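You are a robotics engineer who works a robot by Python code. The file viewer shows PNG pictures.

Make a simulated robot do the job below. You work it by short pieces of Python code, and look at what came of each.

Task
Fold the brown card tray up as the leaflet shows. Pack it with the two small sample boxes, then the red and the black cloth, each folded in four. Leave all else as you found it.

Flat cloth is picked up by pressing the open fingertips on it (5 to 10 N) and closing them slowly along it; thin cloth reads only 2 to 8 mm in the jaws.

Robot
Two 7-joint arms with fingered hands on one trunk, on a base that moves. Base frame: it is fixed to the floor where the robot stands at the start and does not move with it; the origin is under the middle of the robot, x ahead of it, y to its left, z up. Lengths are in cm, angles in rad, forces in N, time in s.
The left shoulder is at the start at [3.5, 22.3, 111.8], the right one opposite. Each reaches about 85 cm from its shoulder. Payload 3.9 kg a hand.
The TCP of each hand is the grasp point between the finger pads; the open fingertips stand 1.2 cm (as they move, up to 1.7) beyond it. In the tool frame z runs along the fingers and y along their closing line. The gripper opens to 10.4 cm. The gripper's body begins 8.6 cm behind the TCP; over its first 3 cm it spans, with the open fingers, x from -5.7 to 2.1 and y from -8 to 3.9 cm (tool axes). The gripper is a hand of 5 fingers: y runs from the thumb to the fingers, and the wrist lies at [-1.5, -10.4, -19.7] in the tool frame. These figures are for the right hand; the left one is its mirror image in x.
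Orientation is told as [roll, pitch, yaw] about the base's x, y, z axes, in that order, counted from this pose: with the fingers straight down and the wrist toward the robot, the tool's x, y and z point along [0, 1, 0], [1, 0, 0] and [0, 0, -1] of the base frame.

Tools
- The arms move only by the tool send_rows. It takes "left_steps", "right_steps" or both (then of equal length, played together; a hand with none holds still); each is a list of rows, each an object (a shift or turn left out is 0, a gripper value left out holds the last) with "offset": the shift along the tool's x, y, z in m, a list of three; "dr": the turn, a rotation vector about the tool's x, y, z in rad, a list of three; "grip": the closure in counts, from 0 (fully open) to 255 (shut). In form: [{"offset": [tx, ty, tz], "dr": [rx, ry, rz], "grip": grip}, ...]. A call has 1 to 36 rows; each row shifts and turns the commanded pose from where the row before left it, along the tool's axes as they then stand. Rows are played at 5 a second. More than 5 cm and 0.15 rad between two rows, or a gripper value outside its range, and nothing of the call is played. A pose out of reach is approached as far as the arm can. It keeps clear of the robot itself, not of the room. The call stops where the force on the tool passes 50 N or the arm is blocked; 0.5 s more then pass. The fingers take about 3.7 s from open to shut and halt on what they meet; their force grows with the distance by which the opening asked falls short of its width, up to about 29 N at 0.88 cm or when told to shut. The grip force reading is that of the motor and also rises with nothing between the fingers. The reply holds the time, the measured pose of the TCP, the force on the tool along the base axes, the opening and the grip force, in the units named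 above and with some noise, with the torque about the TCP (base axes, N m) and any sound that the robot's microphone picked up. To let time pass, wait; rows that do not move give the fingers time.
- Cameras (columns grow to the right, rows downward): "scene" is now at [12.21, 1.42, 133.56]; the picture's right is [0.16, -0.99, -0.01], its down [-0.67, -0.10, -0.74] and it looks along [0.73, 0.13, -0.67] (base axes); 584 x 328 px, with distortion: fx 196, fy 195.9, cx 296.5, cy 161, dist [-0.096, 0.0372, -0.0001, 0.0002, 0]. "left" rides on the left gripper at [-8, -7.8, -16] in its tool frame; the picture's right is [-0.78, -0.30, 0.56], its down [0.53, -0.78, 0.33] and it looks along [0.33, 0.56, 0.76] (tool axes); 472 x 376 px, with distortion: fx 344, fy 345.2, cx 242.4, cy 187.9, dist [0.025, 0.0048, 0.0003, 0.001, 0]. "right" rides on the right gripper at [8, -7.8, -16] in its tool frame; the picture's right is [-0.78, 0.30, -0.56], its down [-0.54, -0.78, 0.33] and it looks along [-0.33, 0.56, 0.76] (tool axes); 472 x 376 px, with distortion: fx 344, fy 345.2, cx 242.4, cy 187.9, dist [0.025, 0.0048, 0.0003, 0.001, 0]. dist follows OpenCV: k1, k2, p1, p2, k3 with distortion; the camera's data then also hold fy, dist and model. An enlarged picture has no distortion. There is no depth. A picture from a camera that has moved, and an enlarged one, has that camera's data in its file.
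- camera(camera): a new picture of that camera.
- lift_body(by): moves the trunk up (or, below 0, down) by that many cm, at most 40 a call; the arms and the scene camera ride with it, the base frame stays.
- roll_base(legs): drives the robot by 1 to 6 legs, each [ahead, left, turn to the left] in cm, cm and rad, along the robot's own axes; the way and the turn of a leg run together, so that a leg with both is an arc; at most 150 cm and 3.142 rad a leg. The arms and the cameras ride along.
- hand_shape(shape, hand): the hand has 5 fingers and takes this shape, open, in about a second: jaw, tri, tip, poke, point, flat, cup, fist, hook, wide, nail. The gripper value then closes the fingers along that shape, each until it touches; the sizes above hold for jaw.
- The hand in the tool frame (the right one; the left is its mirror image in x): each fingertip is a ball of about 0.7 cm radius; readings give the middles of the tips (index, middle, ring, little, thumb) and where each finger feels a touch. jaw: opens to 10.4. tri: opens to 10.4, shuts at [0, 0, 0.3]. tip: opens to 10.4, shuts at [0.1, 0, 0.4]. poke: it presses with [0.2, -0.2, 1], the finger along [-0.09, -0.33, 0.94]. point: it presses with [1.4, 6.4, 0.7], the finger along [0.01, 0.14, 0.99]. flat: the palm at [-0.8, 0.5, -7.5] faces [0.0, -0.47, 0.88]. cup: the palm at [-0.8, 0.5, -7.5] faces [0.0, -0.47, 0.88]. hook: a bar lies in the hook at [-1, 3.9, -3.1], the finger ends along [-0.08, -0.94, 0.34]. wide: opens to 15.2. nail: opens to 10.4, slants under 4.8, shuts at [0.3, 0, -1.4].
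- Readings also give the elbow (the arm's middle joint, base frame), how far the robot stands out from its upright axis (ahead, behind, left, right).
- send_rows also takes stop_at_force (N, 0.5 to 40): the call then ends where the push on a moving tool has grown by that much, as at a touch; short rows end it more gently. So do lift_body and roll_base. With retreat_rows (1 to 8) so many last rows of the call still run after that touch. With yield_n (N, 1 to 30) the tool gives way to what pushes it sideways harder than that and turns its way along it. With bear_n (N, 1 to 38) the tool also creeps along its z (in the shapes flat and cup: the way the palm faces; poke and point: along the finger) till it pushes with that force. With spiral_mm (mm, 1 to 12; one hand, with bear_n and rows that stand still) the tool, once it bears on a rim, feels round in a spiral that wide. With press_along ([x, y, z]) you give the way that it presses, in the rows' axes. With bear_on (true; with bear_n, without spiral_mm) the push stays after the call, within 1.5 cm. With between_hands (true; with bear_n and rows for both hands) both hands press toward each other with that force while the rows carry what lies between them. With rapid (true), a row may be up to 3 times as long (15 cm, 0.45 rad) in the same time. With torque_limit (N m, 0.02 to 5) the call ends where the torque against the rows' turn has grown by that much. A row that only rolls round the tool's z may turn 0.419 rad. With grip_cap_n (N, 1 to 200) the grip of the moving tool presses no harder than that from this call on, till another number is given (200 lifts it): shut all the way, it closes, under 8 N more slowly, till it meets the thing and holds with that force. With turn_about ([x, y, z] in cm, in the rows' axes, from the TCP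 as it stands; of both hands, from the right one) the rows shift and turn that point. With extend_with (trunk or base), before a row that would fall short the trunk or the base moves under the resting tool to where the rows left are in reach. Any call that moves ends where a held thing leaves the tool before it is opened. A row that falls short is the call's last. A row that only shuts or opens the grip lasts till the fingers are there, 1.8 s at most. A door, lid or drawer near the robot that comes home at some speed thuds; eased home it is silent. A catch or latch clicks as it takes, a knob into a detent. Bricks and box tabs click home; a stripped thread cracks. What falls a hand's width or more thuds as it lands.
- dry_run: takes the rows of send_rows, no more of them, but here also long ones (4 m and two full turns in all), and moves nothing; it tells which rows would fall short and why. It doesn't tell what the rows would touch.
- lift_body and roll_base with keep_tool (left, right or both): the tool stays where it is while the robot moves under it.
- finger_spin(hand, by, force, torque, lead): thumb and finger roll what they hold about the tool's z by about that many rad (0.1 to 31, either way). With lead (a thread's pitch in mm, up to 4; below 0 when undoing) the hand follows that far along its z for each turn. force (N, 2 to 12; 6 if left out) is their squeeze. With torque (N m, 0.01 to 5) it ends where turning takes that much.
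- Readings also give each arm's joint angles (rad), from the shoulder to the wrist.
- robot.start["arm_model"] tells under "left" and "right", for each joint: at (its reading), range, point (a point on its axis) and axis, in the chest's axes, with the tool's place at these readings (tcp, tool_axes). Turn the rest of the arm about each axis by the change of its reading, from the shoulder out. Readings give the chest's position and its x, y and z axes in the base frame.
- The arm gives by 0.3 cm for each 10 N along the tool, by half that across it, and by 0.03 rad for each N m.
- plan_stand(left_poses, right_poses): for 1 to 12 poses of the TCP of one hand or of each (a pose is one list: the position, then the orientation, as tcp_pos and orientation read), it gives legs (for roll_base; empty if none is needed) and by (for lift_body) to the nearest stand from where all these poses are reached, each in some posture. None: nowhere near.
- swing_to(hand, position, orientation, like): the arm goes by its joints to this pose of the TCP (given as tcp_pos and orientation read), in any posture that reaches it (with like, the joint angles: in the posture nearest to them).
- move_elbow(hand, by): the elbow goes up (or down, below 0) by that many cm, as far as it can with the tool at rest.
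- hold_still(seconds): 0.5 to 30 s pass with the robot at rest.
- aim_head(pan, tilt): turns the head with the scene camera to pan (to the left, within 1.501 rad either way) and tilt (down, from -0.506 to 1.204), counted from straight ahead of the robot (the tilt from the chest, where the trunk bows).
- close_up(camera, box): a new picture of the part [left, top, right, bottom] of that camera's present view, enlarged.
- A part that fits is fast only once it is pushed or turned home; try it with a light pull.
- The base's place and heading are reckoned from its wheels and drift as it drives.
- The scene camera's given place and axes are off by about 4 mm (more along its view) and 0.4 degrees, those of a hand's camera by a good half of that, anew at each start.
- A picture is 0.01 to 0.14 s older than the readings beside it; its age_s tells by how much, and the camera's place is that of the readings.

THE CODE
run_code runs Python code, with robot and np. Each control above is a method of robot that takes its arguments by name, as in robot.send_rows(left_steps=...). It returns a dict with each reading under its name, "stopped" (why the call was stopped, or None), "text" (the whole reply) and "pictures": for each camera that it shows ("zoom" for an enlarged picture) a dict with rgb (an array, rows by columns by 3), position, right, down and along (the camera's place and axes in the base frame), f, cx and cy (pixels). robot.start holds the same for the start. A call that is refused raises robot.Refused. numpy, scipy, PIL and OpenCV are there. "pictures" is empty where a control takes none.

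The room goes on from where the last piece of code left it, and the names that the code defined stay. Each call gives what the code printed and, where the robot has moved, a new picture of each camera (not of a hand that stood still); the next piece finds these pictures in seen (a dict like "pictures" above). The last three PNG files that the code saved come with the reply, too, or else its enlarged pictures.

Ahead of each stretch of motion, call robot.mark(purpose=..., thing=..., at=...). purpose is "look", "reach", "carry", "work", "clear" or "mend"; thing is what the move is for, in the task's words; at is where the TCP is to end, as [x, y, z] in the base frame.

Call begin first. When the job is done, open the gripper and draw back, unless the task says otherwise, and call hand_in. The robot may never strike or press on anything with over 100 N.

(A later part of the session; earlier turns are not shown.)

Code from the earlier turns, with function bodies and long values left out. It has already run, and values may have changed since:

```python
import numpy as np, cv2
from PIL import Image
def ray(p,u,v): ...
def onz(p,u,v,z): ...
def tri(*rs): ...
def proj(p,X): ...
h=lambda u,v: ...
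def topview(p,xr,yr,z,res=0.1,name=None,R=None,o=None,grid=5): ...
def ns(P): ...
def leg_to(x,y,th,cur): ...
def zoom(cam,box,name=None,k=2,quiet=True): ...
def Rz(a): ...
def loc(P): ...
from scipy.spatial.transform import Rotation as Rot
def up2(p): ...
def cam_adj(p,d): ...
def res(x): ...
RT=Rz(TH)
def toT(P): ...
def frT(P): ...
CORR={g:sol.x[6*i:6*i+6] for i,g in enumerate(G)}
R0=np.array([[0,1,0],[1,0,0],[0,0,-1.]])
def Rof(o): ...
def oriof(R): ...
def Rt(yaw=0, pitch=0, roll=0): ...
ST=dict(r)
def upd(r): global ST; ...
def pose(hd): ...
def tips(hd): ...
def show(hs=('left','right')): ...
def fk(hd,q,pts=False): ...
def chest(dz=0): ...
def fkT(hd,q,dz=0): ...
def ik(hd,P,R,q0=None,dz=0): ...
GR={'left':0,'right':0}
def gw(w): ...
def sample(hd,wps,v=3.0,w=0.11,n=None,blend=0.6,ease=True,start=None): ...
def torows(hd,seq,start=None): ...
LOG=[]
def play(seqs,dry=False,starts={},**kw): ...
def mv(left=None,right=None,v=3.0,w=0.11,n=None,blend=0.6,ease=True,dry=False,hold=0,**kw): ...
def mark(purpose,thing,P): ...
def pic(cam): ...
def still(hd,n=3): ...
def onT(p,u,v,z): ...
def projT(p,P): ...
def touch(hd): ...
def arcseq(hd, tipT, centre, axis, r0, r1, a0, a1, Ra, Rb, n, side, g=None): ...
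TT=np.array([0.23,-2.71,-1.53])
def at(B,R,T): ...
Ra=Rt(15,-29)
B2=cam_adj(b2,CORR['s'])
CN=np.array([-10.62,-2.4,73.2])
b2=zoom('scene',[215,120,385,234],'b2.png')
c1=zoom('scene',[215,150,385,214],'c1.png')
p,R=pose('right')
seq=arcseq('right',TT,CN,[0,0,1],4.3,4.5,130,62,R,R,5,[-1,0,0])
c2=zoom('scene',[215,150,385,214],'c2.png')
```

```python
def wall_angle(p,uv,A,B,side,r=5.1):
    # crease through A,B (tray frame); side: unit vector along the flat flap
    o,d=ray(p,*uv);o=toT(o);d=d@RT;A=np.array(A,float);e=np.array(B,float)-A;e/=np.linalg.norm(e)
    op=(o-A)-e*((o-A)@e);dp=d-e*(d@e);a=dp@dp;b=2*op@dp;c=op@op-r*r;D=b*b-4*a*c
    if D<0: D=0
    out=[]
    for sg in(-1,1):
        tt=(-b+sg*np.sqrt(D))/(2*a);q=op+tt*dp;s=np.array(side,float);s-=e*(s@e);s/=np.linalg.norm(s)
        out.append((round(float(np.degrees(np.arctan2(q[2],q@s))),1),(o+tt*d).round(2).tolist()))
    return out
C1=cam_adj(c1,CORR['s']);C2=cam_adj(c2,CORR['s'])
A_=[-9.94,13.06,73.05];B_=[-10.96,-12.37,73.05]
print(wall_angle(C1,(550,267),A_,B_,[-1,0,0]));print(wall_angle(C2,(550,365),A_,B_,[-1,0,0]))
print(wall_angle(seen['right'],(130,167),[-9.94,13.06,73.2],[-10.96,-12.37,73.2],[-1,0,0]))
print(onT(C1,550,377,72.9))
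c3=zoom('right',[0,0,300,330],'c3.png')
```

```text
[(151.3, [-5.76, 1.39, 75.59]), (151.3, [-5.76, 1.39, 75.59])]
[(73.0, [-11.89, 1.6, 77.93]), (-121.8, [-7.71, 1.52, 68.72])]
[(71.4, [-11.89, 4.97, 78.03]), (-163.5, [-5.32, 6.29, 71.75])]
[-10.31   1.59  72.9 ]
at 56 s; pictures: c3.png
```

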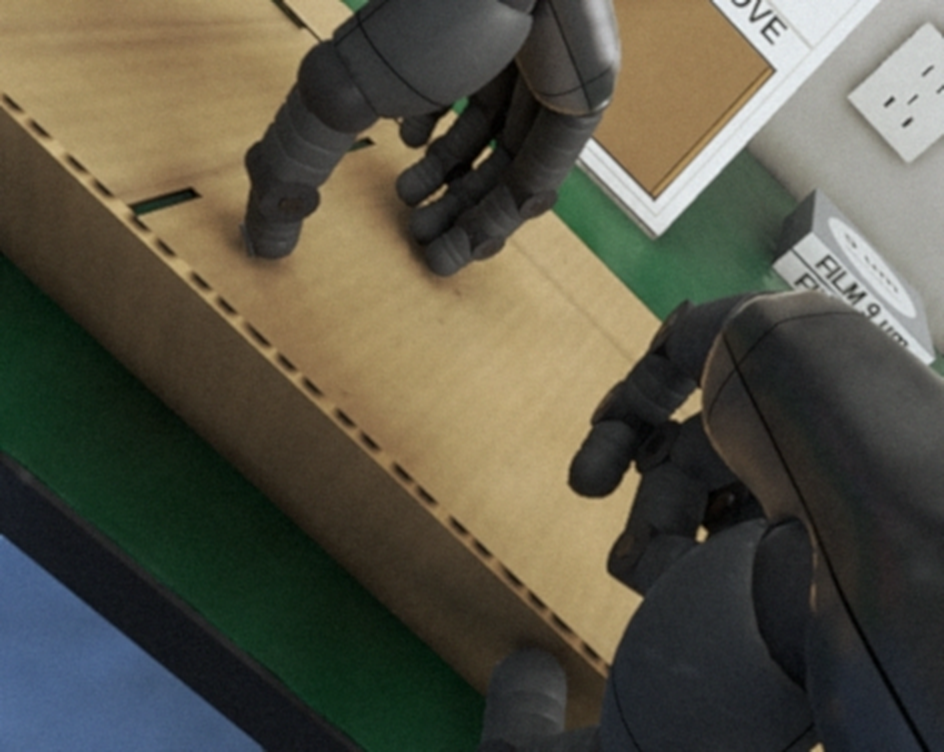

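```python
def ontool(hd,p,u,v,x):
    P,R=pose(hd);o,d=ray(p,u,v);o=R.T@(toT(o)-P);d=R.T@(d@RT);return o+d*(x-o[0])/d[0]
for n_,uv,x in[('midDIP',(272,245),-0.2),('midPIP',(286,198),-0.2),('idxDIP',(263,180),0.9),('idxPIP',(291,143),0.9),('thIP',(208,343),0.95)]:
    print(n_,ontool('right',seen['right'],*uv,x))
def Rw(yaw,pitch=0,roll=0):
    # yaw first, then tilts about the tray's Y and X
    return Rot.from_euler('zyx',[yaw,pitch,roll],degrees=True).as_matrix()@R0
TP=np.array([0.3,0,-1.4])
Rp=Rt(-2.3,-17);PP=np.array([-11.72,-2.5,76.9])
mark('reach','brown card tray (near side wall)',at(PP,Rp,TP))
mv(right=[(at(PP,Rp,TP),Rp,255)],n=9,hold=1,grip_cap_n=10)
show();print(tips('right')[[0,4]],touch('right'))
```

```text
midDIP [-0.2  -0.15 -3.01]
midPIP [-0.2   2.73 -3.07]
idxDIP [ 0.9   3.71 -1.97]
idxPIP [ 0.9   5.6  -3.74]
thIP [ 0.95 -5.24 -2.13]
t 58.7 stopped None
left [-0.33  8.15 74.46] ypr [-25.3  -0.3  -0.1] F [ 1.62  1.51 30.6 ] w 5.68 gf 0.7 q [ 0.9   0.64 -1.25  1.94  0.49 -1.17  0.87]
right [-11.34  -2.84  75.6 ] ypr [ -2.2 -17.    0.2] F [-0.95 -2.11  3.2 ] w 0.24 gf 9.7 q [ 0.12  0.29 -0.96  2.24 -0.57 -1.47  0.92]
  > left_touch: [[-0.93, 3.72, 1.2], [0.91, 3.52, 1.06], -, -, [-0.23, -3.93, 1.14]]
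  > right_touch: [[0.61, -0.21, -0.99], -, -, -, [0.25, -0.71, -1.74]]
[[-11.46  -2.34  77.16]
 [-12.98  -2.44  76.84]] [(0, [-11.81, -2.21, 76.49]), (4, [-12.52, -2.55, 77.06])]
at 59 s; pictures: scene, right
```

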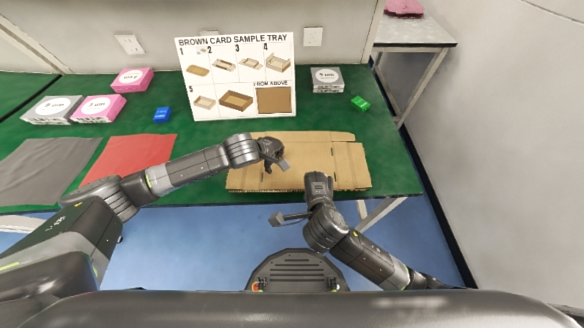

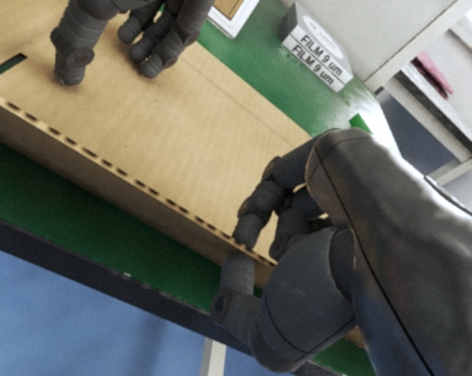

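```python
def rotseq(hd,centre,axis,ang,n,g=None,shift=(0,0,0),start=None):
    p,R=start or pose(hd);out=[];axis=np.array(axis,float)/np.linalg.norm(axis)
    for s in np.arange(1,n+1)/n:
        Q=Rot.from_rotvec(axis*np.radians(ang)*s).as_matrix()
        out.append((np.array(centre)+Q@(p-centre)+s*np.array(shift),Q@R,GR[hd] if g is None else g))
    return out
def stay(hd,n): p,R=pose(hd);return [(p,R,GR[hd])]*n
LI=np.array([-0.63,3.67,0.41]);LM=np.array([1.04,3.66,0.4])
RL=Rw(-12,28)
mark('work','brown card tray (tip it to reach under the far wall)',at([17.3,3,78.5],RL,LM))
sl,_=sample('left',[([0.5,7.5,80],None,None),(at([13,4,81],RL,LM),Rw(-15,22),None),(at([17.3,3,78.5],RL,LM),RL,None)],v=2.6,w=0.1)
n=len(sl);ax=np.array([0.04,1,0])
sr=stay('right',n-6)+rotseq('right',np.array([-10.7,-2.4,73.0]),ax,-16,6)
play({'left':sl,'right':sr})
show();print(touch('right'))
b2=zoom('scene',[215,100,385,214],'b2.png')
```

```text
t 62.2 stopped None
left [13.95  3.18 78.78] ypr [-13.   27.3  -6. ] F [-0.52  0.47 -0.3 ] w 5.94 gf 0.1 q [ 1.31  0.06 -1.12  0.75  1.03 -1.4   0.48]
right [-11.81  -2.76  75.38] ypr [ -2.4 -32.9   0.1] F [0.28 0.02 5.1 ] w 0.04 gf 10.4 q [ 0.02  0.36 -1.07  2.18 -0.99 -1.26  1.17]
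  > right_touch: [[-0.03, -0.35, -0.88], -, -, -, [0.31, -0.78, -1.66]]
[(0, [-12.58, -2.76, 75.93]), (4, [-13.35, -2.39, 76.35])]
at 62 s; pictures: scene, right, left, b2.png
```

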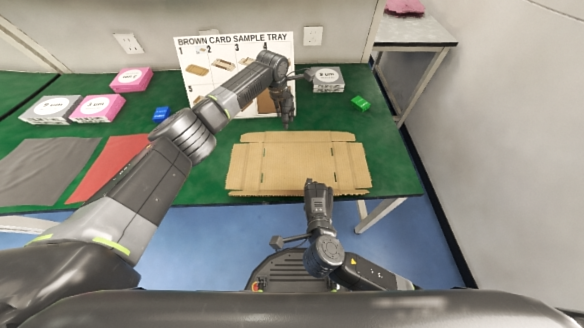

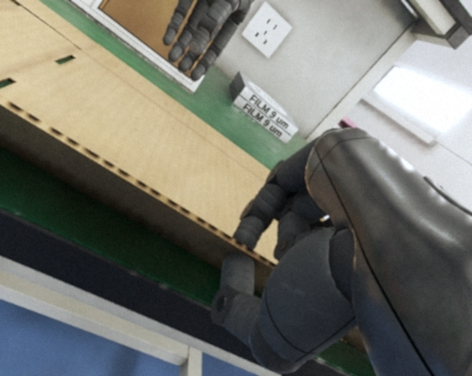

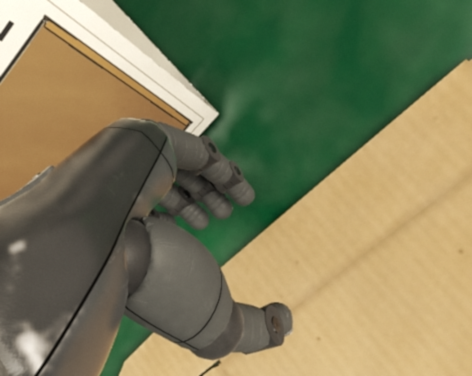

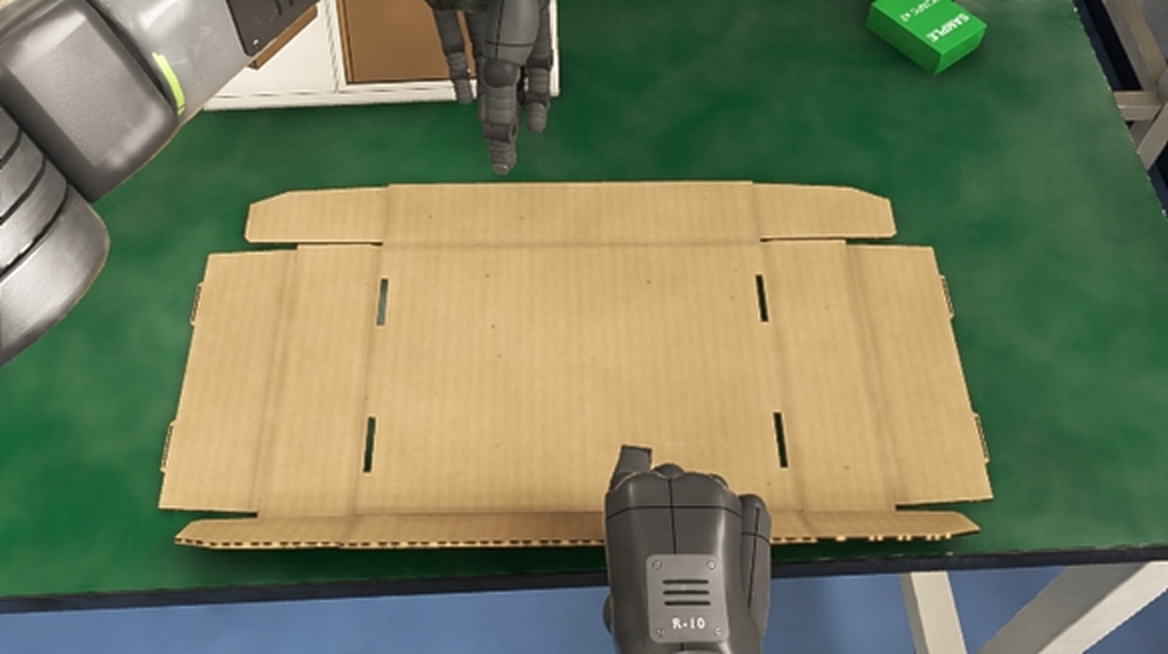

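```python
play({'right':rotseq('right',np.array([-10.7,-2.4,73.0]),ax,-10,4)})
show();print(touch('right'),np.array(ST['right_moment'])@RT)
b2=zoom('scene',[215,100,385,214],'b2.png');pL=pic('left');Image.fromarray(pL['rgb']).save('pl.png')
```

```text
t 63.3 stopped None
left [13.98  3.11 78.81] ypr [-13.   27.3  -6. ] F [-0.52  0.47  0.  ] w 5.94 gf 0.0 q [ 1.31  0.06 -1.12  0.75  1.03 -1.4   0.48]
right [-12.12  -2.75  75.17] ypr [ -2.2 -42.8   0.1] F [ 0.16 -0.42  4.6 ] w 0.04 gf 9.9 q [-0.    0.4  -1.13  2.09 -1.25 -1.21  1.37]
  > right_touch: [[0.1, -0.27, -0.89], -, -, -, [0.31, -0.57, -1.6]]
[(0, [-12.92, -2.62, 75.64]), (4, [-13.62, -2.39, 75.96])] [0.01 0.04 0.1 ]
at 63 s; pictures: scene, right, b2.png, pl.png
```

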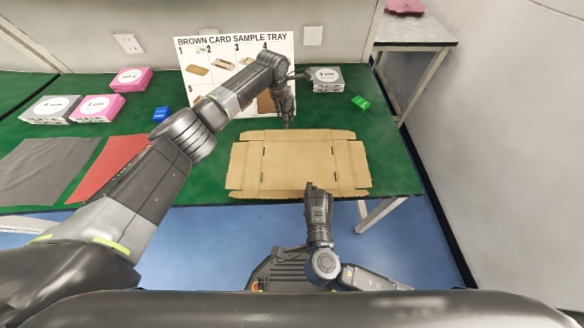

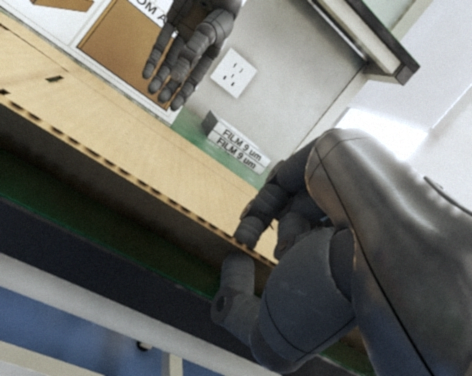

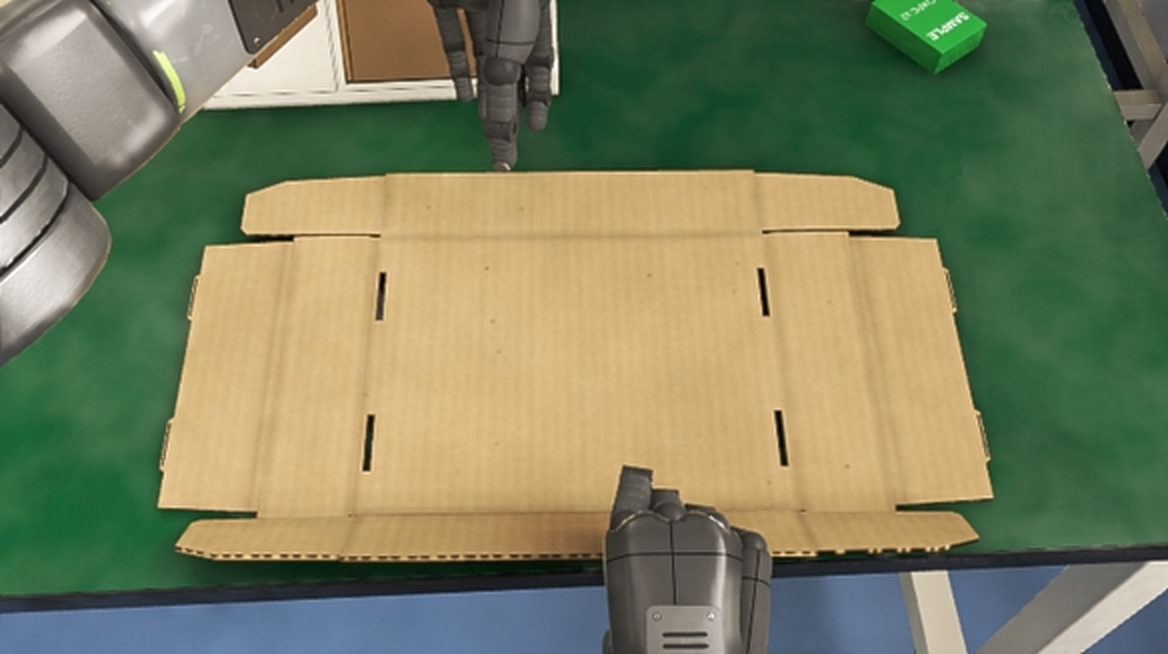

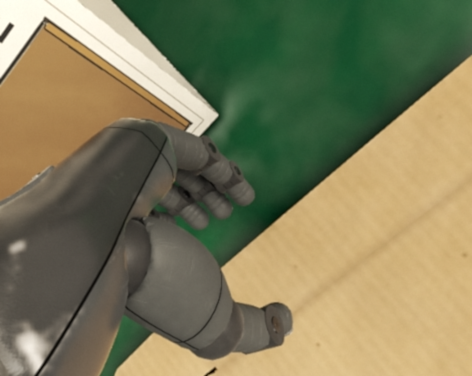

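```python
mark('reach','brown card tray (far side wall)',at([13,3,74.3],RL,LM))
sl,_=sample('left',[(at([16.3,3,74.3],RL,LM),RL,None)],n=5)
play({'left':sl,'right':rotseq('right',np.array([-10.7,-2.4,73.0]),ax,-5.5,5)})
show();print(tips('left'))
b2=zoom('scene',[215,100,385,214],'b2.png');B2=cam_adj(b2,CORR['s'])
```

```text
t 64.7 stopped None
left [13.1   2.69 76.4 ] ypr [-13.8  27.8  -6.6] F [-0.44  0.26 -0.3 ] w 5.94 gf 0.0 q [ 1.26  0.06 -1.12  0.76  1.02 -1.37  0.48]
right [-12.39  -2.74  74.94] ypr [ -2.2 -48.1   0.1] F [ 1.14 -0.08  3.8 ] w 0.02 gf 9.8 q [-0.01  0.41 -1.16  2.03 -1.4  -1.2   1.49]
  > right_touch: [[0.0, -0.35, -0.91], -, -, -, [0.28, -0.68, -1.61]]
[[15.98  1.31 74.38]
 [16.24  2.98 74.3 ]
 [16.81  4.52 74.38]
 [17.97  6.07 75.11]
 [ 9.81  3.42 77.88]]
at 65 s; pictures: scene, right, left, b2.png
```

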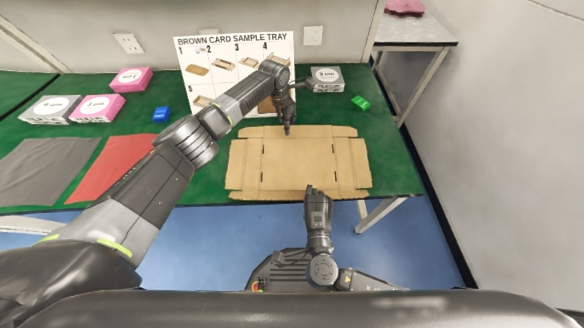

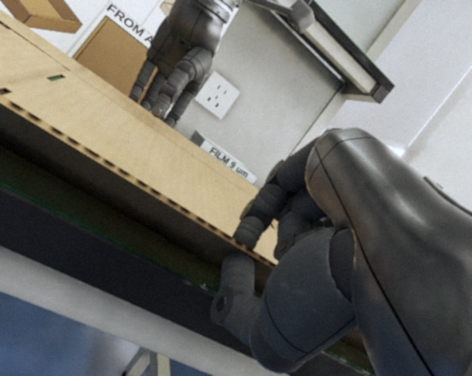

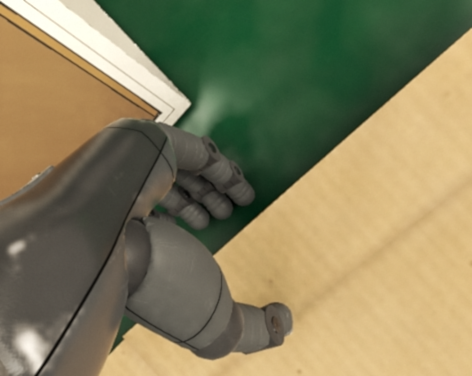

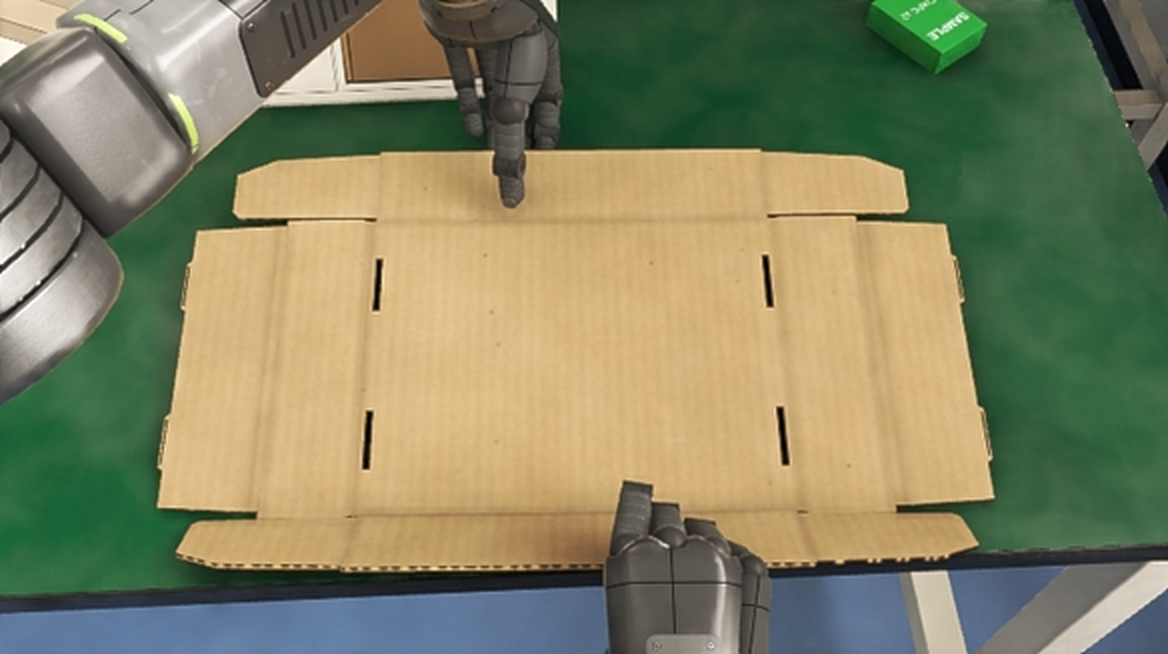

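```python
sl,_=sample('left',[(at([13.0,3,74.25],RL,LM),RL,None)],n=4)
sl+=[sl[-1]]*5
sr=stay('right',2)+rotseq('right',np.array([-10.7,-2.4,73.0]),ax,30,7)
play({'left':sl,'right':sr})
show();print(touch('left'))
mark('reach','brown card tray (hold the base down)',[-1.5,-6.5,74.4])
p,R=pose('right')
mv(right=[(p+[0,0,0.3],None,gw(2.5)),(p+[0.5,-0.5,4.2],None,gw(4.5)),([-4.5,-5.5,80],Rt(25,-5),gw(6)),([-1.5,-6.5,75.3],Rt(35),None)],v=2.5,w=0.13,blend=0.5,grip_cap_n=200)
show();print(touch('left'))
b2=zoom('scene',[215,100,385,214],'b2.png');B2=cam_adj(b2,CORR['s'])
```

```text
t 67.0 stopped None
left [ 9.88  2.81 76.42] ypr [-13.4  27.2  -5.9] F [2.74 0.36 0.1 ] w 6.07 gf 0.1 q [ 1.2   0.16 -1.13  1.02  0.98 -1.43  0.62]
right [-11.26  -2.79  75.6 ] ypr [ -2.  -18.5   0.1] F [-2.26 -1.47  6.1 ] w 0.15 gf 9.6 q [ 0.1   0.29 -0.96  2.24 -0.62 -1.44  0.92]
  > left_touch: [[-0.9, 3.72, -2.42], -, -, -, -]
  > right_touch: [[0.01, -0.3, -0.97], -, -, -, [0.33, -0.65, -1.67]]
[(0, [14.06, 1.15, 76.94])]
t 72.8 stopped None
left [ 9.84  2.78 76.37] ypr [-13.4  27.3  -5.9] F [-0.65  0.32 -0.4 ] w 6.01 gf 0.0 q [ 1.2   0.16 -1.13  1.03  0.98 -1.43  0.62]
right [-1.62 -6.6  75.1 ] ypr [34.5  0.1  0.2] F [0.13 0.15 0.1 ] w 5.96 gf 0.0 q [ 0.52  0.44 -0.69  1.95  0.54 -1.32  0.19]
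[]
at 73 s; pictures: scene, right, left, b2.png
```

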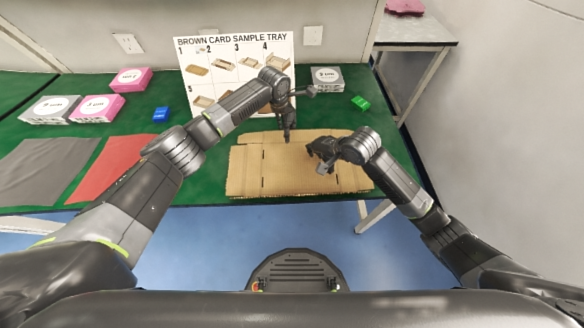

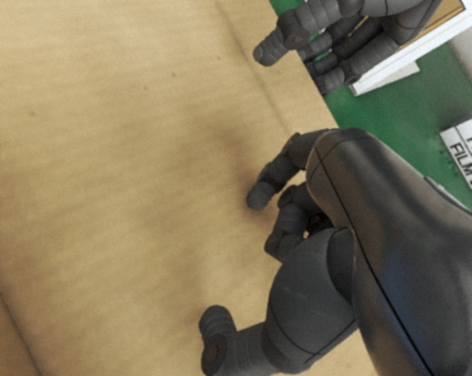

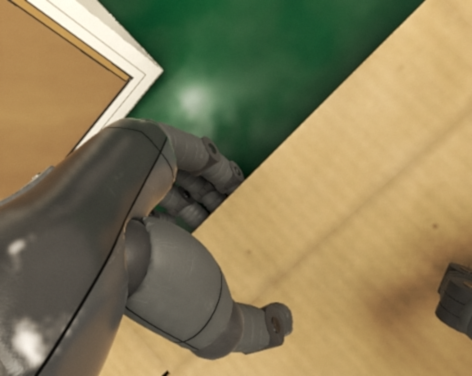

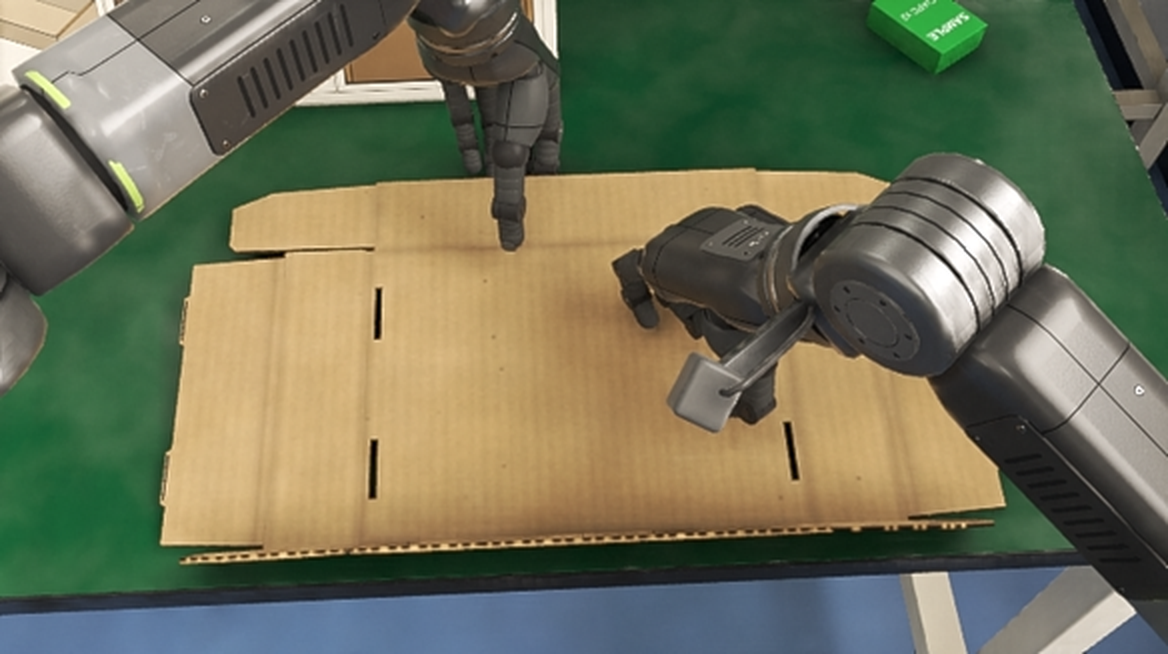

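```python
print(ST['right_fingertips'],tips('right')[[0,4]],tips('left'))
pL=seen['left']
def line_tri(p1,uva,uvb,p2,uv):
    o,d1=ray(p1,*uva);_,d2=ray(p1,*uvb);n_=np.cross(d1,d2);o2,d=ray(p2,*uv);return toT(o2+d*((o-o2)@n_)/(d@n_))
print('edge',line_tri(pL,(425,0),(245,178),B2,(560,175)))
for uv,z in[((373,498),73.4),((378,288),74.4),((795,479),73.4),((372,248),74.7)]:print(onT(B2,*uv,z),end=' ')
```

```text
[[-0.01, 3.7, -0.52], [-0.88, -0.4, -4.77], [-2.55, -0.69, -5.51], [-3.57, -0.82, -6.2], [-0.02, -3.77, -0.54]] [[ 1.43 -4.51 75.61]
 [-4.71 -8.75 75.65]] [[12.79  1.43 74.33]
 [13.    3.08 74.3 ]
 [13.57  4.63 74.4 ]
 [14.72  6.17 75.16]
 [ 6.53  3.49 77.82]]
edge [13.11  0.31 75.52]
[-8.88 12.   73.4 ] [ 5.22 12.22 74.4 ] [ -8.79 -12.41  73.4 ] [ 8.2  12.71 74.7 ]
at 73 s; pictures: none, as the robot has not moved
```

```python
mark('work','brown card tray (hold the base down)',[-2.8,-6.3,74.2])
mv(right=[([-2.8,-6.3,75.3],None,gw(7.5))],n=3,ease=False)
mv(right=[([-2.8,-6.3,73.8],None,None)],v=0.4,ease=False,stop_at_force=15)
upd(robot.send_rows(right_steps=still('right',3),bear_n=28,bear_on=True))
show();print(ST['right_fingertips'],touch('right'),touch('left'))
b2=zoom('scene',[215,100,385,214],'b2.png');B2=cam_adj(b2,CORR['s'])
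```

```text
t 76.5 stopped None
left [ 9.76  2.85 76.24] ypr [-13.2  27.5  -5.8] F [ 1.51  0.93 -6.3 ] w 6.03 gf 0.1 q [ 1.2   0.16 -1.13  1.02  0.98 -1.43  0.62]
right [-2.5  -6.02 74.41] ypr [34.5 -0.5  0.3] F [-0.64  0.04 28.3 ] w 7.63 gf 6.0 q [ 0.49  0.44 -0.7   1.96  0.51 -1.3   0.2 ]
  > left_touch: [[-0.64, 3.42, -0.02], -, -, -, -]
  > right_touch: [[0.34, 4.67, 1.03], -, -, -, [0.31, -5.29, 0.92]]
[[-0.01, 4.33, 0.31], [-0.93, -0.39, -4.84], [-2.5, -0.69, -5.67], [-3.71, -0.75, -6.17], [-0.01, -4.68, 0.33]] [(0, [1.16, -3.09, 73.42]), (4, [-7.03, -8.75, 73.44])] [(0, [12.61, 1.53, 74.74])]
at 76 s; pictures: scene, right, b2.png
```

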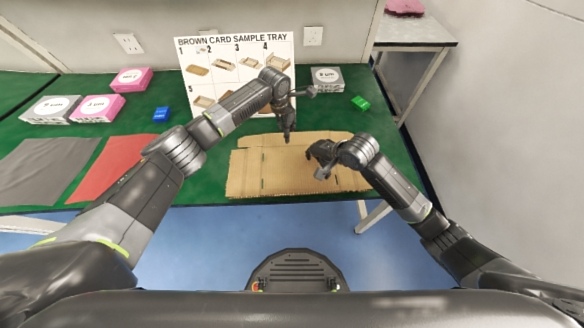

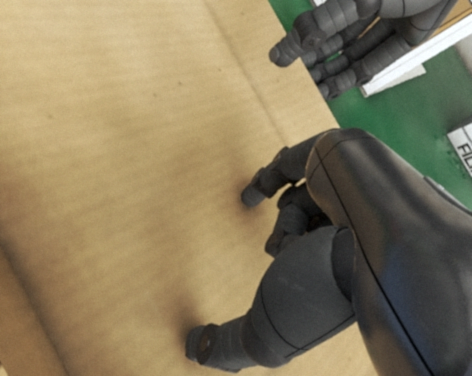

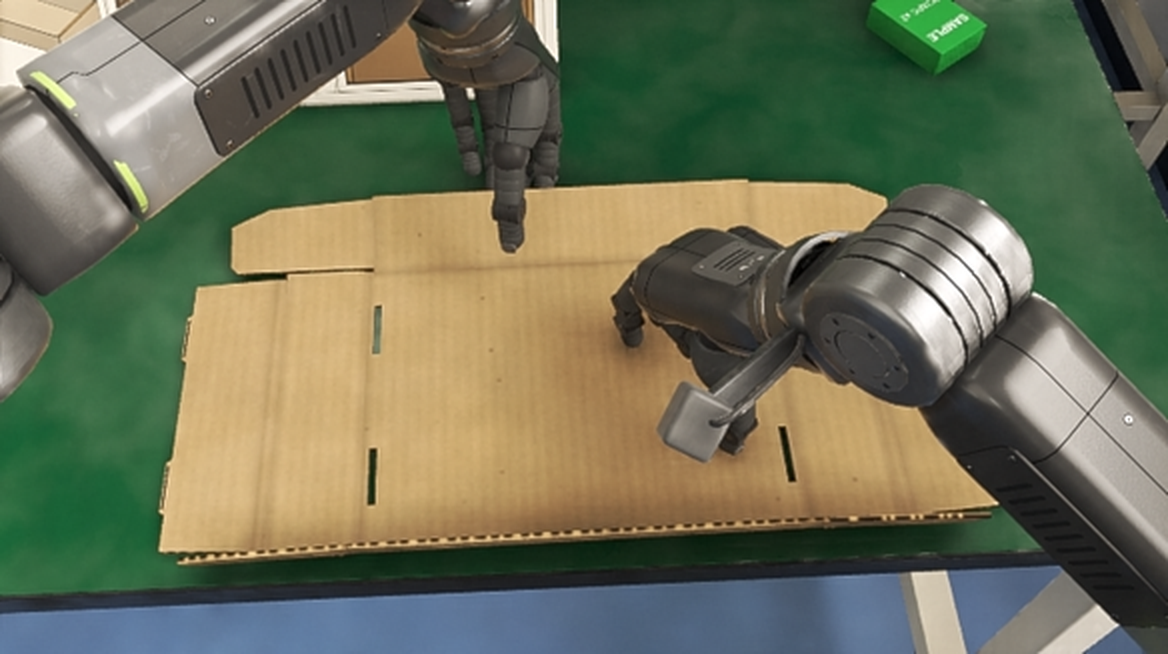

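```python
MOD=dict(sFL1=(6.95,12.23),sFL2=(3.33,12.23),sNL1=(-3.33,12.23),sNL2=(-6.95,12.23),sFR1=(6.95,-12.23),sFR2=(3.33,-12.23),sNR1=(-3.33,-12.23),sNR2=(-6.95,-12.23),nFL=(9.88,12.66),nFR=(9.88,-12.66),nNL=(-9.88,12.66),nNR=(-9.88,-12.66))
def fit_tray(p,pts,z=73.13,corr='s'):
    if corr: p=cam_adj(p,CORR[corr])
    A=np.array([MOD[k] for k in pts]);Bp=np.array([onT(p,*uv,z)[:2] for uv in pts.values()])
    a=A-A.mean(0);b=Bp-Bp.mean(0);th=np.arctan2((a[:,0]*b[:,1]-a[:,1]*b[:,0]).sum(),(a*b).sum())
    Q=Rz(th)[:2,:2];c=Bp.mean(0)-Q@A.mean(0)
    global BC,BA
    BC,BA=c,th;print('tray',c,np.degrees(th).round(2),'res',np.abs(A@Q.T+c-Bp).max().round(2))
def bx(x,y,z): return np.r_[Rz(BA)[:2,:2]@[x,y]+BC,z]
fit_tray(b2,dict(sFL1=(378,305),sFL2=(376,353),sNL1=(373,449),sNL2=(371,505),sNR1=(783,427),sNR2=(791,481),nFL=(373,270)))
p,R=pose('left');B=p+R@LI;C=bx(9.88,B[1]-BC[1],73.2);d=B-C;print(B,C)
r0=np.hypot(d[0],d[2]);a0=np.degrees(np.arctan2(d[2],d[0]));print(r0,a0)
mark('work','brown card tray (far side wall)',[1.5,2.8,77.5])
seq=arcseq('left',LI,C,[0,0,1],r0,4.25,a0,45,R,R,5,[1,0,0])+arcseq('left',LI,C,[0,0,1],4.25,4.2,45,95,R,Rw(-12,24),6,[1,0,0])
play({'left':seq},stop_at_force=18)
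show();print(touch('left'))
```

```text
tray [-2.1  0.1] 0.87 res 0.08
[12.62  1.49 74.24] [ 7.76  1.64 73.2 ]
4.970477415593537 12.07518579891953
t 79.6 stopped None
left [ 4.67  2.89 79.51] ypr [-13.   22.5  -5.6] F [ 5.14 -0.71 -1.2 ] w 5.96 gf 0.0 q [ 1.14  0.3  -1.12  1.46  0.91 -1.52  0.84]
right [-2.57 -6.01 74.39] ypr [34.5 -0.5  0.2] F [-1.12 -0.2  26.7 ] w 7.3 gf 0.9 q [ 0.48  0.44 -0.7   1.96  0.51 -1.3   0.2 ]
  > left_touch: [[-0.73, 3.24, 0.66], -, -, -, -]
  > right_touch: [[0.28, 4.88, 1.1], -, -, -, [0.24, -5.28, 0.93]]
[(0, [7.19, 1.5, 77.73])]
at 80 s; pictures: scene, right, left
```

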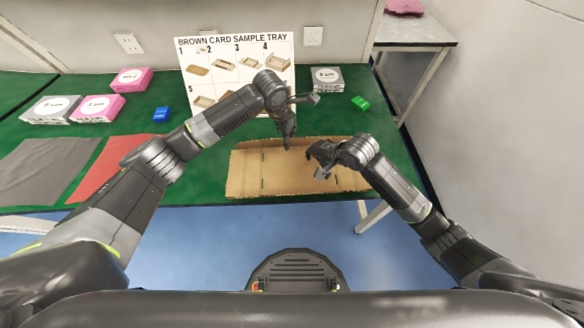

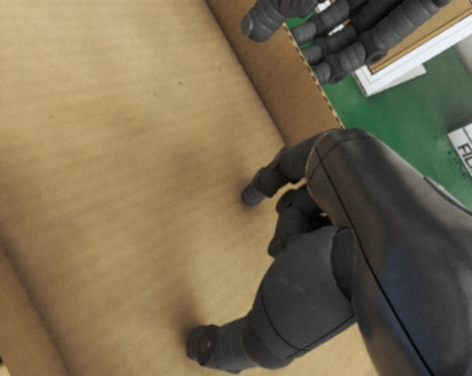

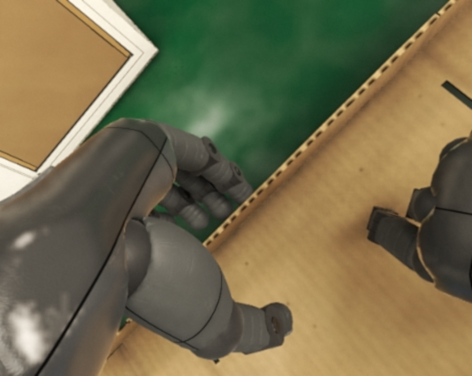

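```python
p,R=pose('left')
seq=arcseq('left',LI,C,[0,0,1],4.2,3.9,95,147,R,Rw(-12,20),7,[1,0,0])
play({'left':seq},stop_at_force=16)
upd(robot.hold_still(seconds=1.5))
show();print(touch('left'),tips('left')[0])
c1=zoom('scene',[215,110,385,214],'c1.png')
p,R=pose('left');d=p+R@LI-C;a1=np.degrees(np.arctan2(d[2],d[0]));print(a1)
seq=arcseq('left',LI,C,[0,0,1],3.9,4.6,a1,50,R,R,6,[1,0,0])
play({'left':seq})
show();print(touch('left'))
c2=zoom('scene',[215,110,385,214],'c2.png')
```

```text
t 83.7 stopped None
left [ 2.01  2.87 78.27] ypr [-12.6  17.7  -5.1] F [3.44 1.75 2.6 ] w 5.98 gf 0.0 q [ 1.07  0.36 -1.15  1.64  0.8  -1.5   0.95]
right [-2.58 -5.99 74.38] ypr [34.5 -0.1  0.2] F [ 0.33  0.37 26.4 ] w 7.41 gf 0.5 q [ 0.49  0.44 -0.7   1.96  0.51 -1.3   0.2 ]
  > left_touch: [[-0.89, 3.88, 1.06], -, -, -, -]
  > right_touch: [[0.31, 4.74, 1.16], -, -, -, [0.35, -5.34, 0.98]]
[(0, [5.12, 1.17, 76.16])] [ 5.22  1.49 76.77]
125.56459177774126
t 85.8 stopped None
left [ 7.44  3.   77.73] ypr [-12.8  18.3  -5. ] F [-0.35 -0.09 -0.2 ] w 5.98 gf 0.0 q [ 1.12  0.28 -1.13  1.38  0.84 -1.42  0.79]
right [-2.59 -6.01 74.38] ypr [34.5 -0.1  0.2] F [ 0.24  0.72 26.6 ] w 7.39 gf 1.1 q [ 0.49  0.44 -0.7   1.96  0.51 -1.3   0.2 ]
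  > right_touch: [[0.3, 4.82, 1.06], -, -, -, [0.28, -5.35, 1.01]]
[]
at 86 s; pictures: scene, left, c1.png, c2.png
```

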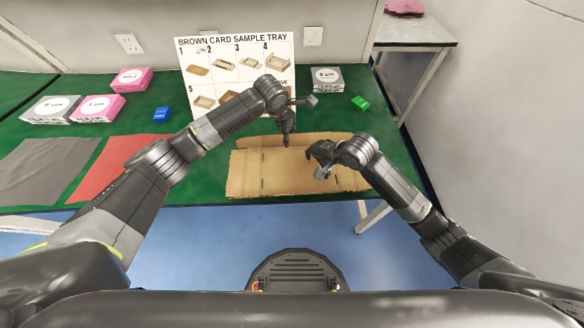

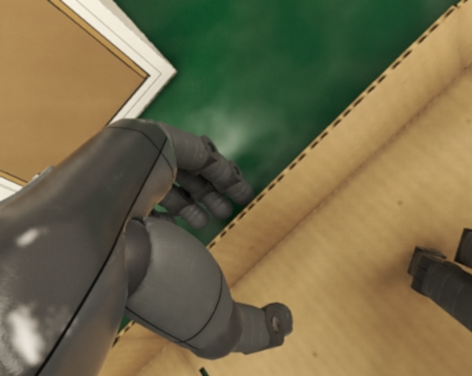

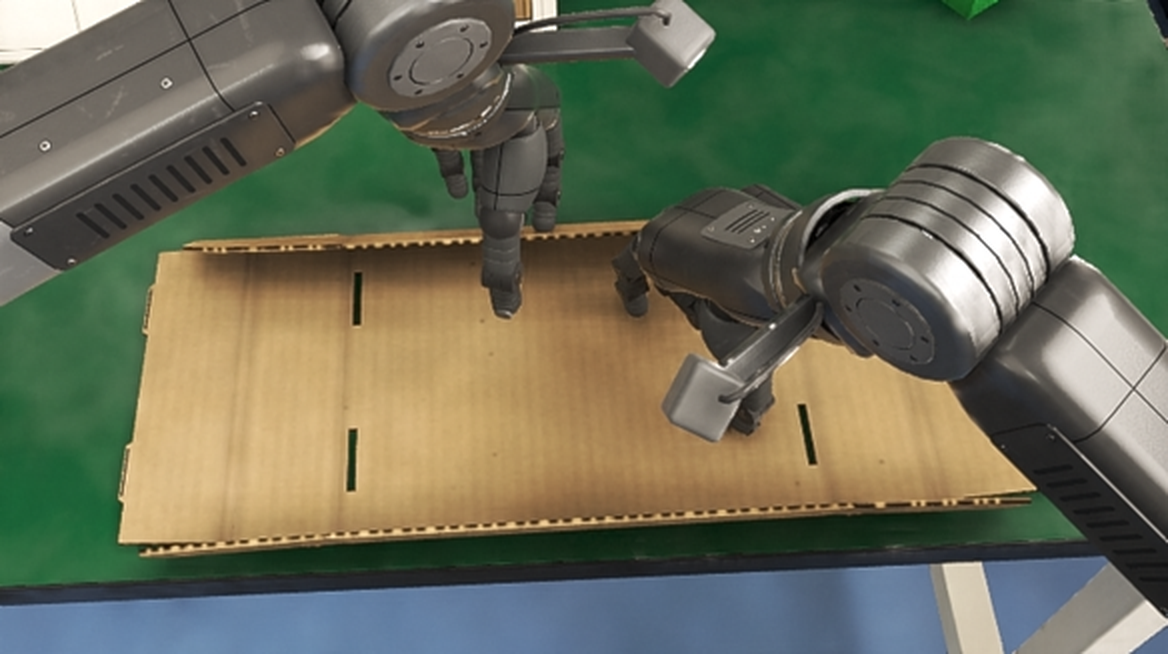

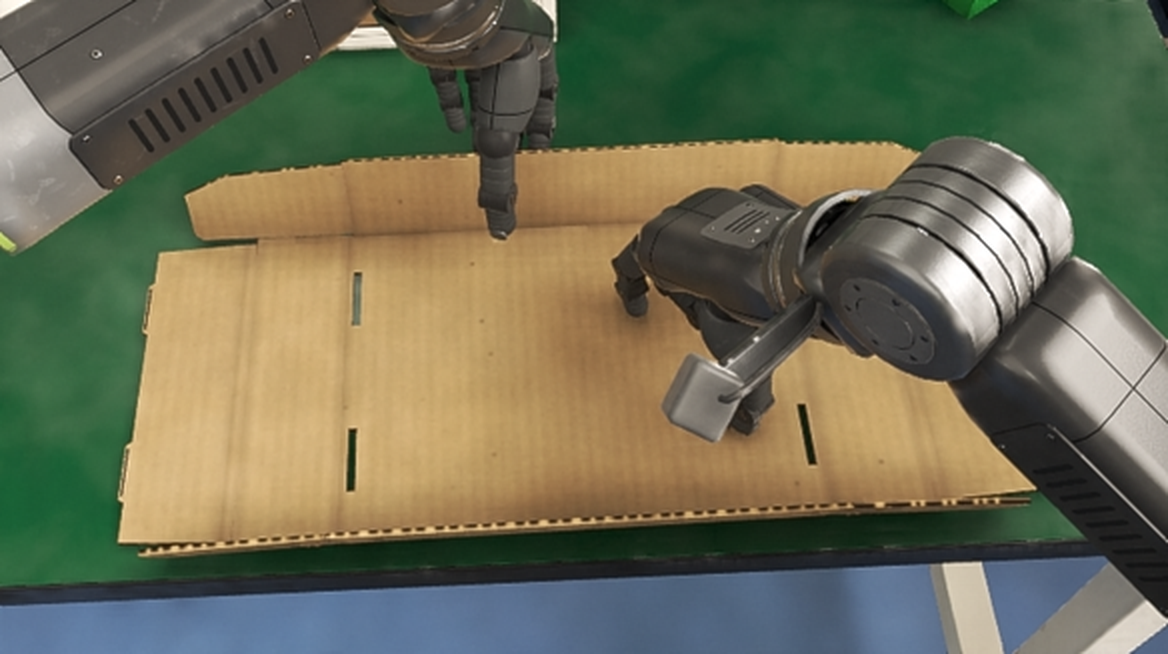

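```python
print([l for l in LOG[-2].split('\n') if 'stop' in l or 'left_force' in l or 'left_touch' in l or 'left_tcp' in l])
C2=cam_adj(c2,CORR['s'])
def creaseN(z=73.1): return bx(-9.88,12,z),bx(-9.88,-12,z)
def creaseF(z=73.1): return bx(9.88,12,z),bx(9.88,-12,z)
print('near',wall_angle(C2,(550,521),*creaseN(73.05),[-1,0,0]))
print('far',wall_angle(C2,(600,147),*creaseF(73.05),[1,0,0]),wall_angle(seen['left'],(350,111),*creaseF(73.2),[1,0,0]))
print('far pushed',wall_angle(cam_adj(c1,CORR['s']),(430,242),*creaseF(73.05),[1,0,0]))
```

```text
['left_tcp_pos: [123.36, -72.68, 78.26]', 'left_force: [2.7, 3.1, 2.2]', 'left_touch: [[-0.89, 3.7, 1.05], -, -, -, -]', "stopped in row 7 (left hand): the force on the tool changed by as much as was asked; the commanded pose now lies on the row's line, as far along as the tool got"]
near [(72.7, [-13.52, 1.82, 77.92]), (-118.2, [-9.59, 1.78, 68.56])]
far [(70.9, [9.48, -1.95, 77.87]), (9.8, [12.85, -2.25, 73.92])] [(75.3, [9.17, -6.0, 78.13]), (-42.0, [11.69, -7.44, 69.78])]
far pushed [(135.2, [4.05, 7.93, 76.65]), (-62.7, [10.0, 8.79, 68.52])]
at 86 s; pictures: none, as the robot has not moved
```

```python
def earpt(sx,sy,al,s=6.3,h=3.0,off=0.85,wall=73):
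    w=np.radians(wall);a=np.radians(al)
    u=np.array([sx*np.cos(w),0,np.sin(w)]);n_=np.array([-sx*np.sin(w),0,np.cos(w)]);Y=np.array([0,sy,0.])
    e=np.cos(a)*Y+np.sin(a)*n_;m=-np.sin(a)*Y+np.cos(a)*n_
    q=np.array([sx*9.88,sy*12.66,73.2])+h*u+s*e-off*m
    return bx(*q)
print([earpt(1,1,a).round(1).tolist() for a in(-5,45,90,135)])
RE=Rw(-12,20)
mark('work','brown card tray (far left ear)',at(earpt(1,1,130),RE,LI))
B0=earpt(1,1,0,off=1.7)
wp=[(at([B0[0]+0.3,10,76.4],RE,LI),RE,None),(at(B0,RE,LI),RE,None)]+[(at(earpt(1,1,a,wall=77),RE,LI),RE,None) for a in range(10,106,12)]
mv(left=wp,v=2.0,blend=0.3)
show();print(touch('left'))
wp=[(at(earpt(1,1,a,wall=75),RE,LI),RE,None) for a in(105,115,125,135)]
mv(left=wp,v=0.5,blend=0,ease=False,stop_at_force=5)
show();print(touch('left'),tips('left')[0])
c1=zoom('scene',[215,110,385,214],'c1.png')
```

```text
[[9.7, 19.1, 75.7], [4.7, 17.9, 77.2], [2.4, 13.7, 77.9], [3.7, 9.0, 77.5]]
t 90.5 stopped None
left [-0.97 14.64 79.18] ypr [-12.7  19.8  -4.4] F [-0.68  0.74 -0.1 ] w 6.01 gf 0.0 q [ 1.    0.69 -1.06  1.87  0.93 -1.5   0.86]
right [-2.6  -5.97 74.38] ypr [34.4 -0.1  0.1] F [ 0.98  0.2  28.3 ] w 7.41 gf 1.0 q [ 0.49  0.44 -0.7   1.96  0.51 -1.3   0.2 ]
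  > left_touch: [[-1.53, 4.68, -1.71], -, -, -, -]
  > right_touch: [[0.17, 4.85, 1.08], -, -, -, [0.38, -5.35, 0.92]]
[(0, [3.62, 12.17, 79.31])]
t 92.9 stopped None
left [ 0.42 10.34 78.98] ypr [-12.7  19.3  -4.3] F [-0.37  0.33 -0.3 ] w 5.98 gf 0.0 q [ 1.03  0.56 -1.09  1.78  0.88 -1.52  0.89]
right [-2.61 -5.98 74.38] ypr [34.5 -0.1  0.1] F [ 0.81  0.75 28.4 ] w 7.39 gf 0.8 q [ 0.49  0.44 -0.7   1.96  0.51 -1.3   0.2 ]
  > left_touch: [[-1.05, 5.01, -1.62], -, -, -, -]
  > right_touch: [[0.2, 4.84, 1.08], -, -, -, [0.29, -5.29, 0.96]]
[(0, [5.37, 8.27, 78.92])] [ 3.41  8.99 77.45]
at 93 s; pictures: scene, left, c1.png
```

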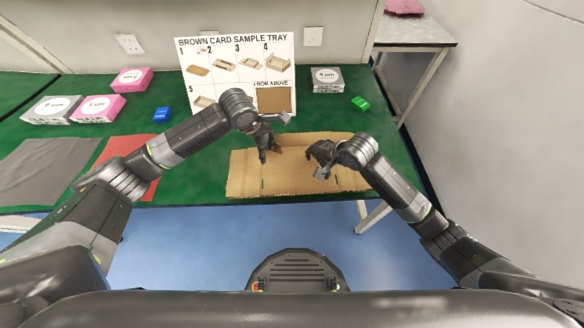

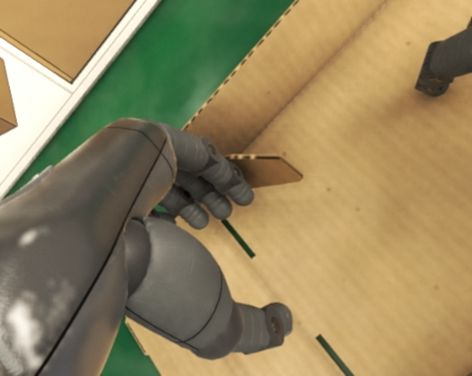

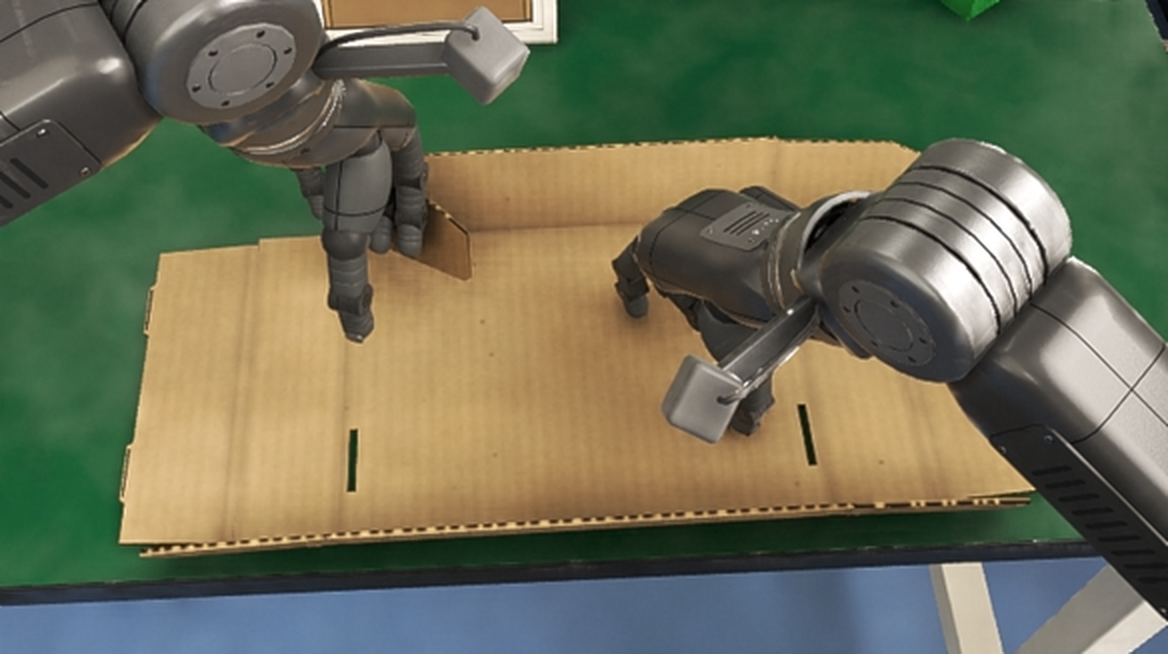

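```python
LT=np.array([-0.01,-3.86,0.35]);RN=Rw(-12,-26)
mark('work','brown card tray (near left ear)',at(earpt(-1,1,130),RN,LT))
p,R=pose('left');B0=earpt(-1,1,0,off=1.9)
wp=[(p+[-0.5,3,3.5],Rw(-12,14),None),(at([B0[0]+2.5,B0[1]-0.5,81],RN,LT),Rw(-12,-20),None),(at([B0[0],B0[1],79.5],RN,LT),RN,None),(at(B0,RN,LT),RN,None)]
mv(left=wp,v=3,w=0.12,blend=0.4)
c2=zoom('scene',[215,110,385,214],'c2.png')
wp=[(at(earpt(-1,1,a,wall=77 if a<110 else 75),RN,LT),RN,None) for a in list(range(10,131,12))+[136]]
mv(left=wp,v=1.7,blend=0.3)
show();print(touch('left'))
c1=zoom('scene',[215,110,385,214],'c1.png')
```

```text
t 97.9 stopped None
left [-4.84  7.83 79.33] ypr [-13.  -25.1   5.5] F [ 0.09 -0.35  0.  ] w 6.01 gf 0.1 q [ 0.66  0.61 -1.32  2.26 -0.34 -1.48  1.21]
right [-2.64 -5.98 74.38] ypr [34.4 -0.1  0.1] F [ 0.97  0.34 27.5 ] w 7.39 gf 0.6 q [ 0.49  0.44 -0.7   1.96  0.51 -1.3   0.2 ]
  > right_touch: [[0.14, 4.93, 1.2], -, -, -, [0.25, -5.27, 1.19]]
[]
at 98 s; pictures: scene, left, c2.png, c1.png
```

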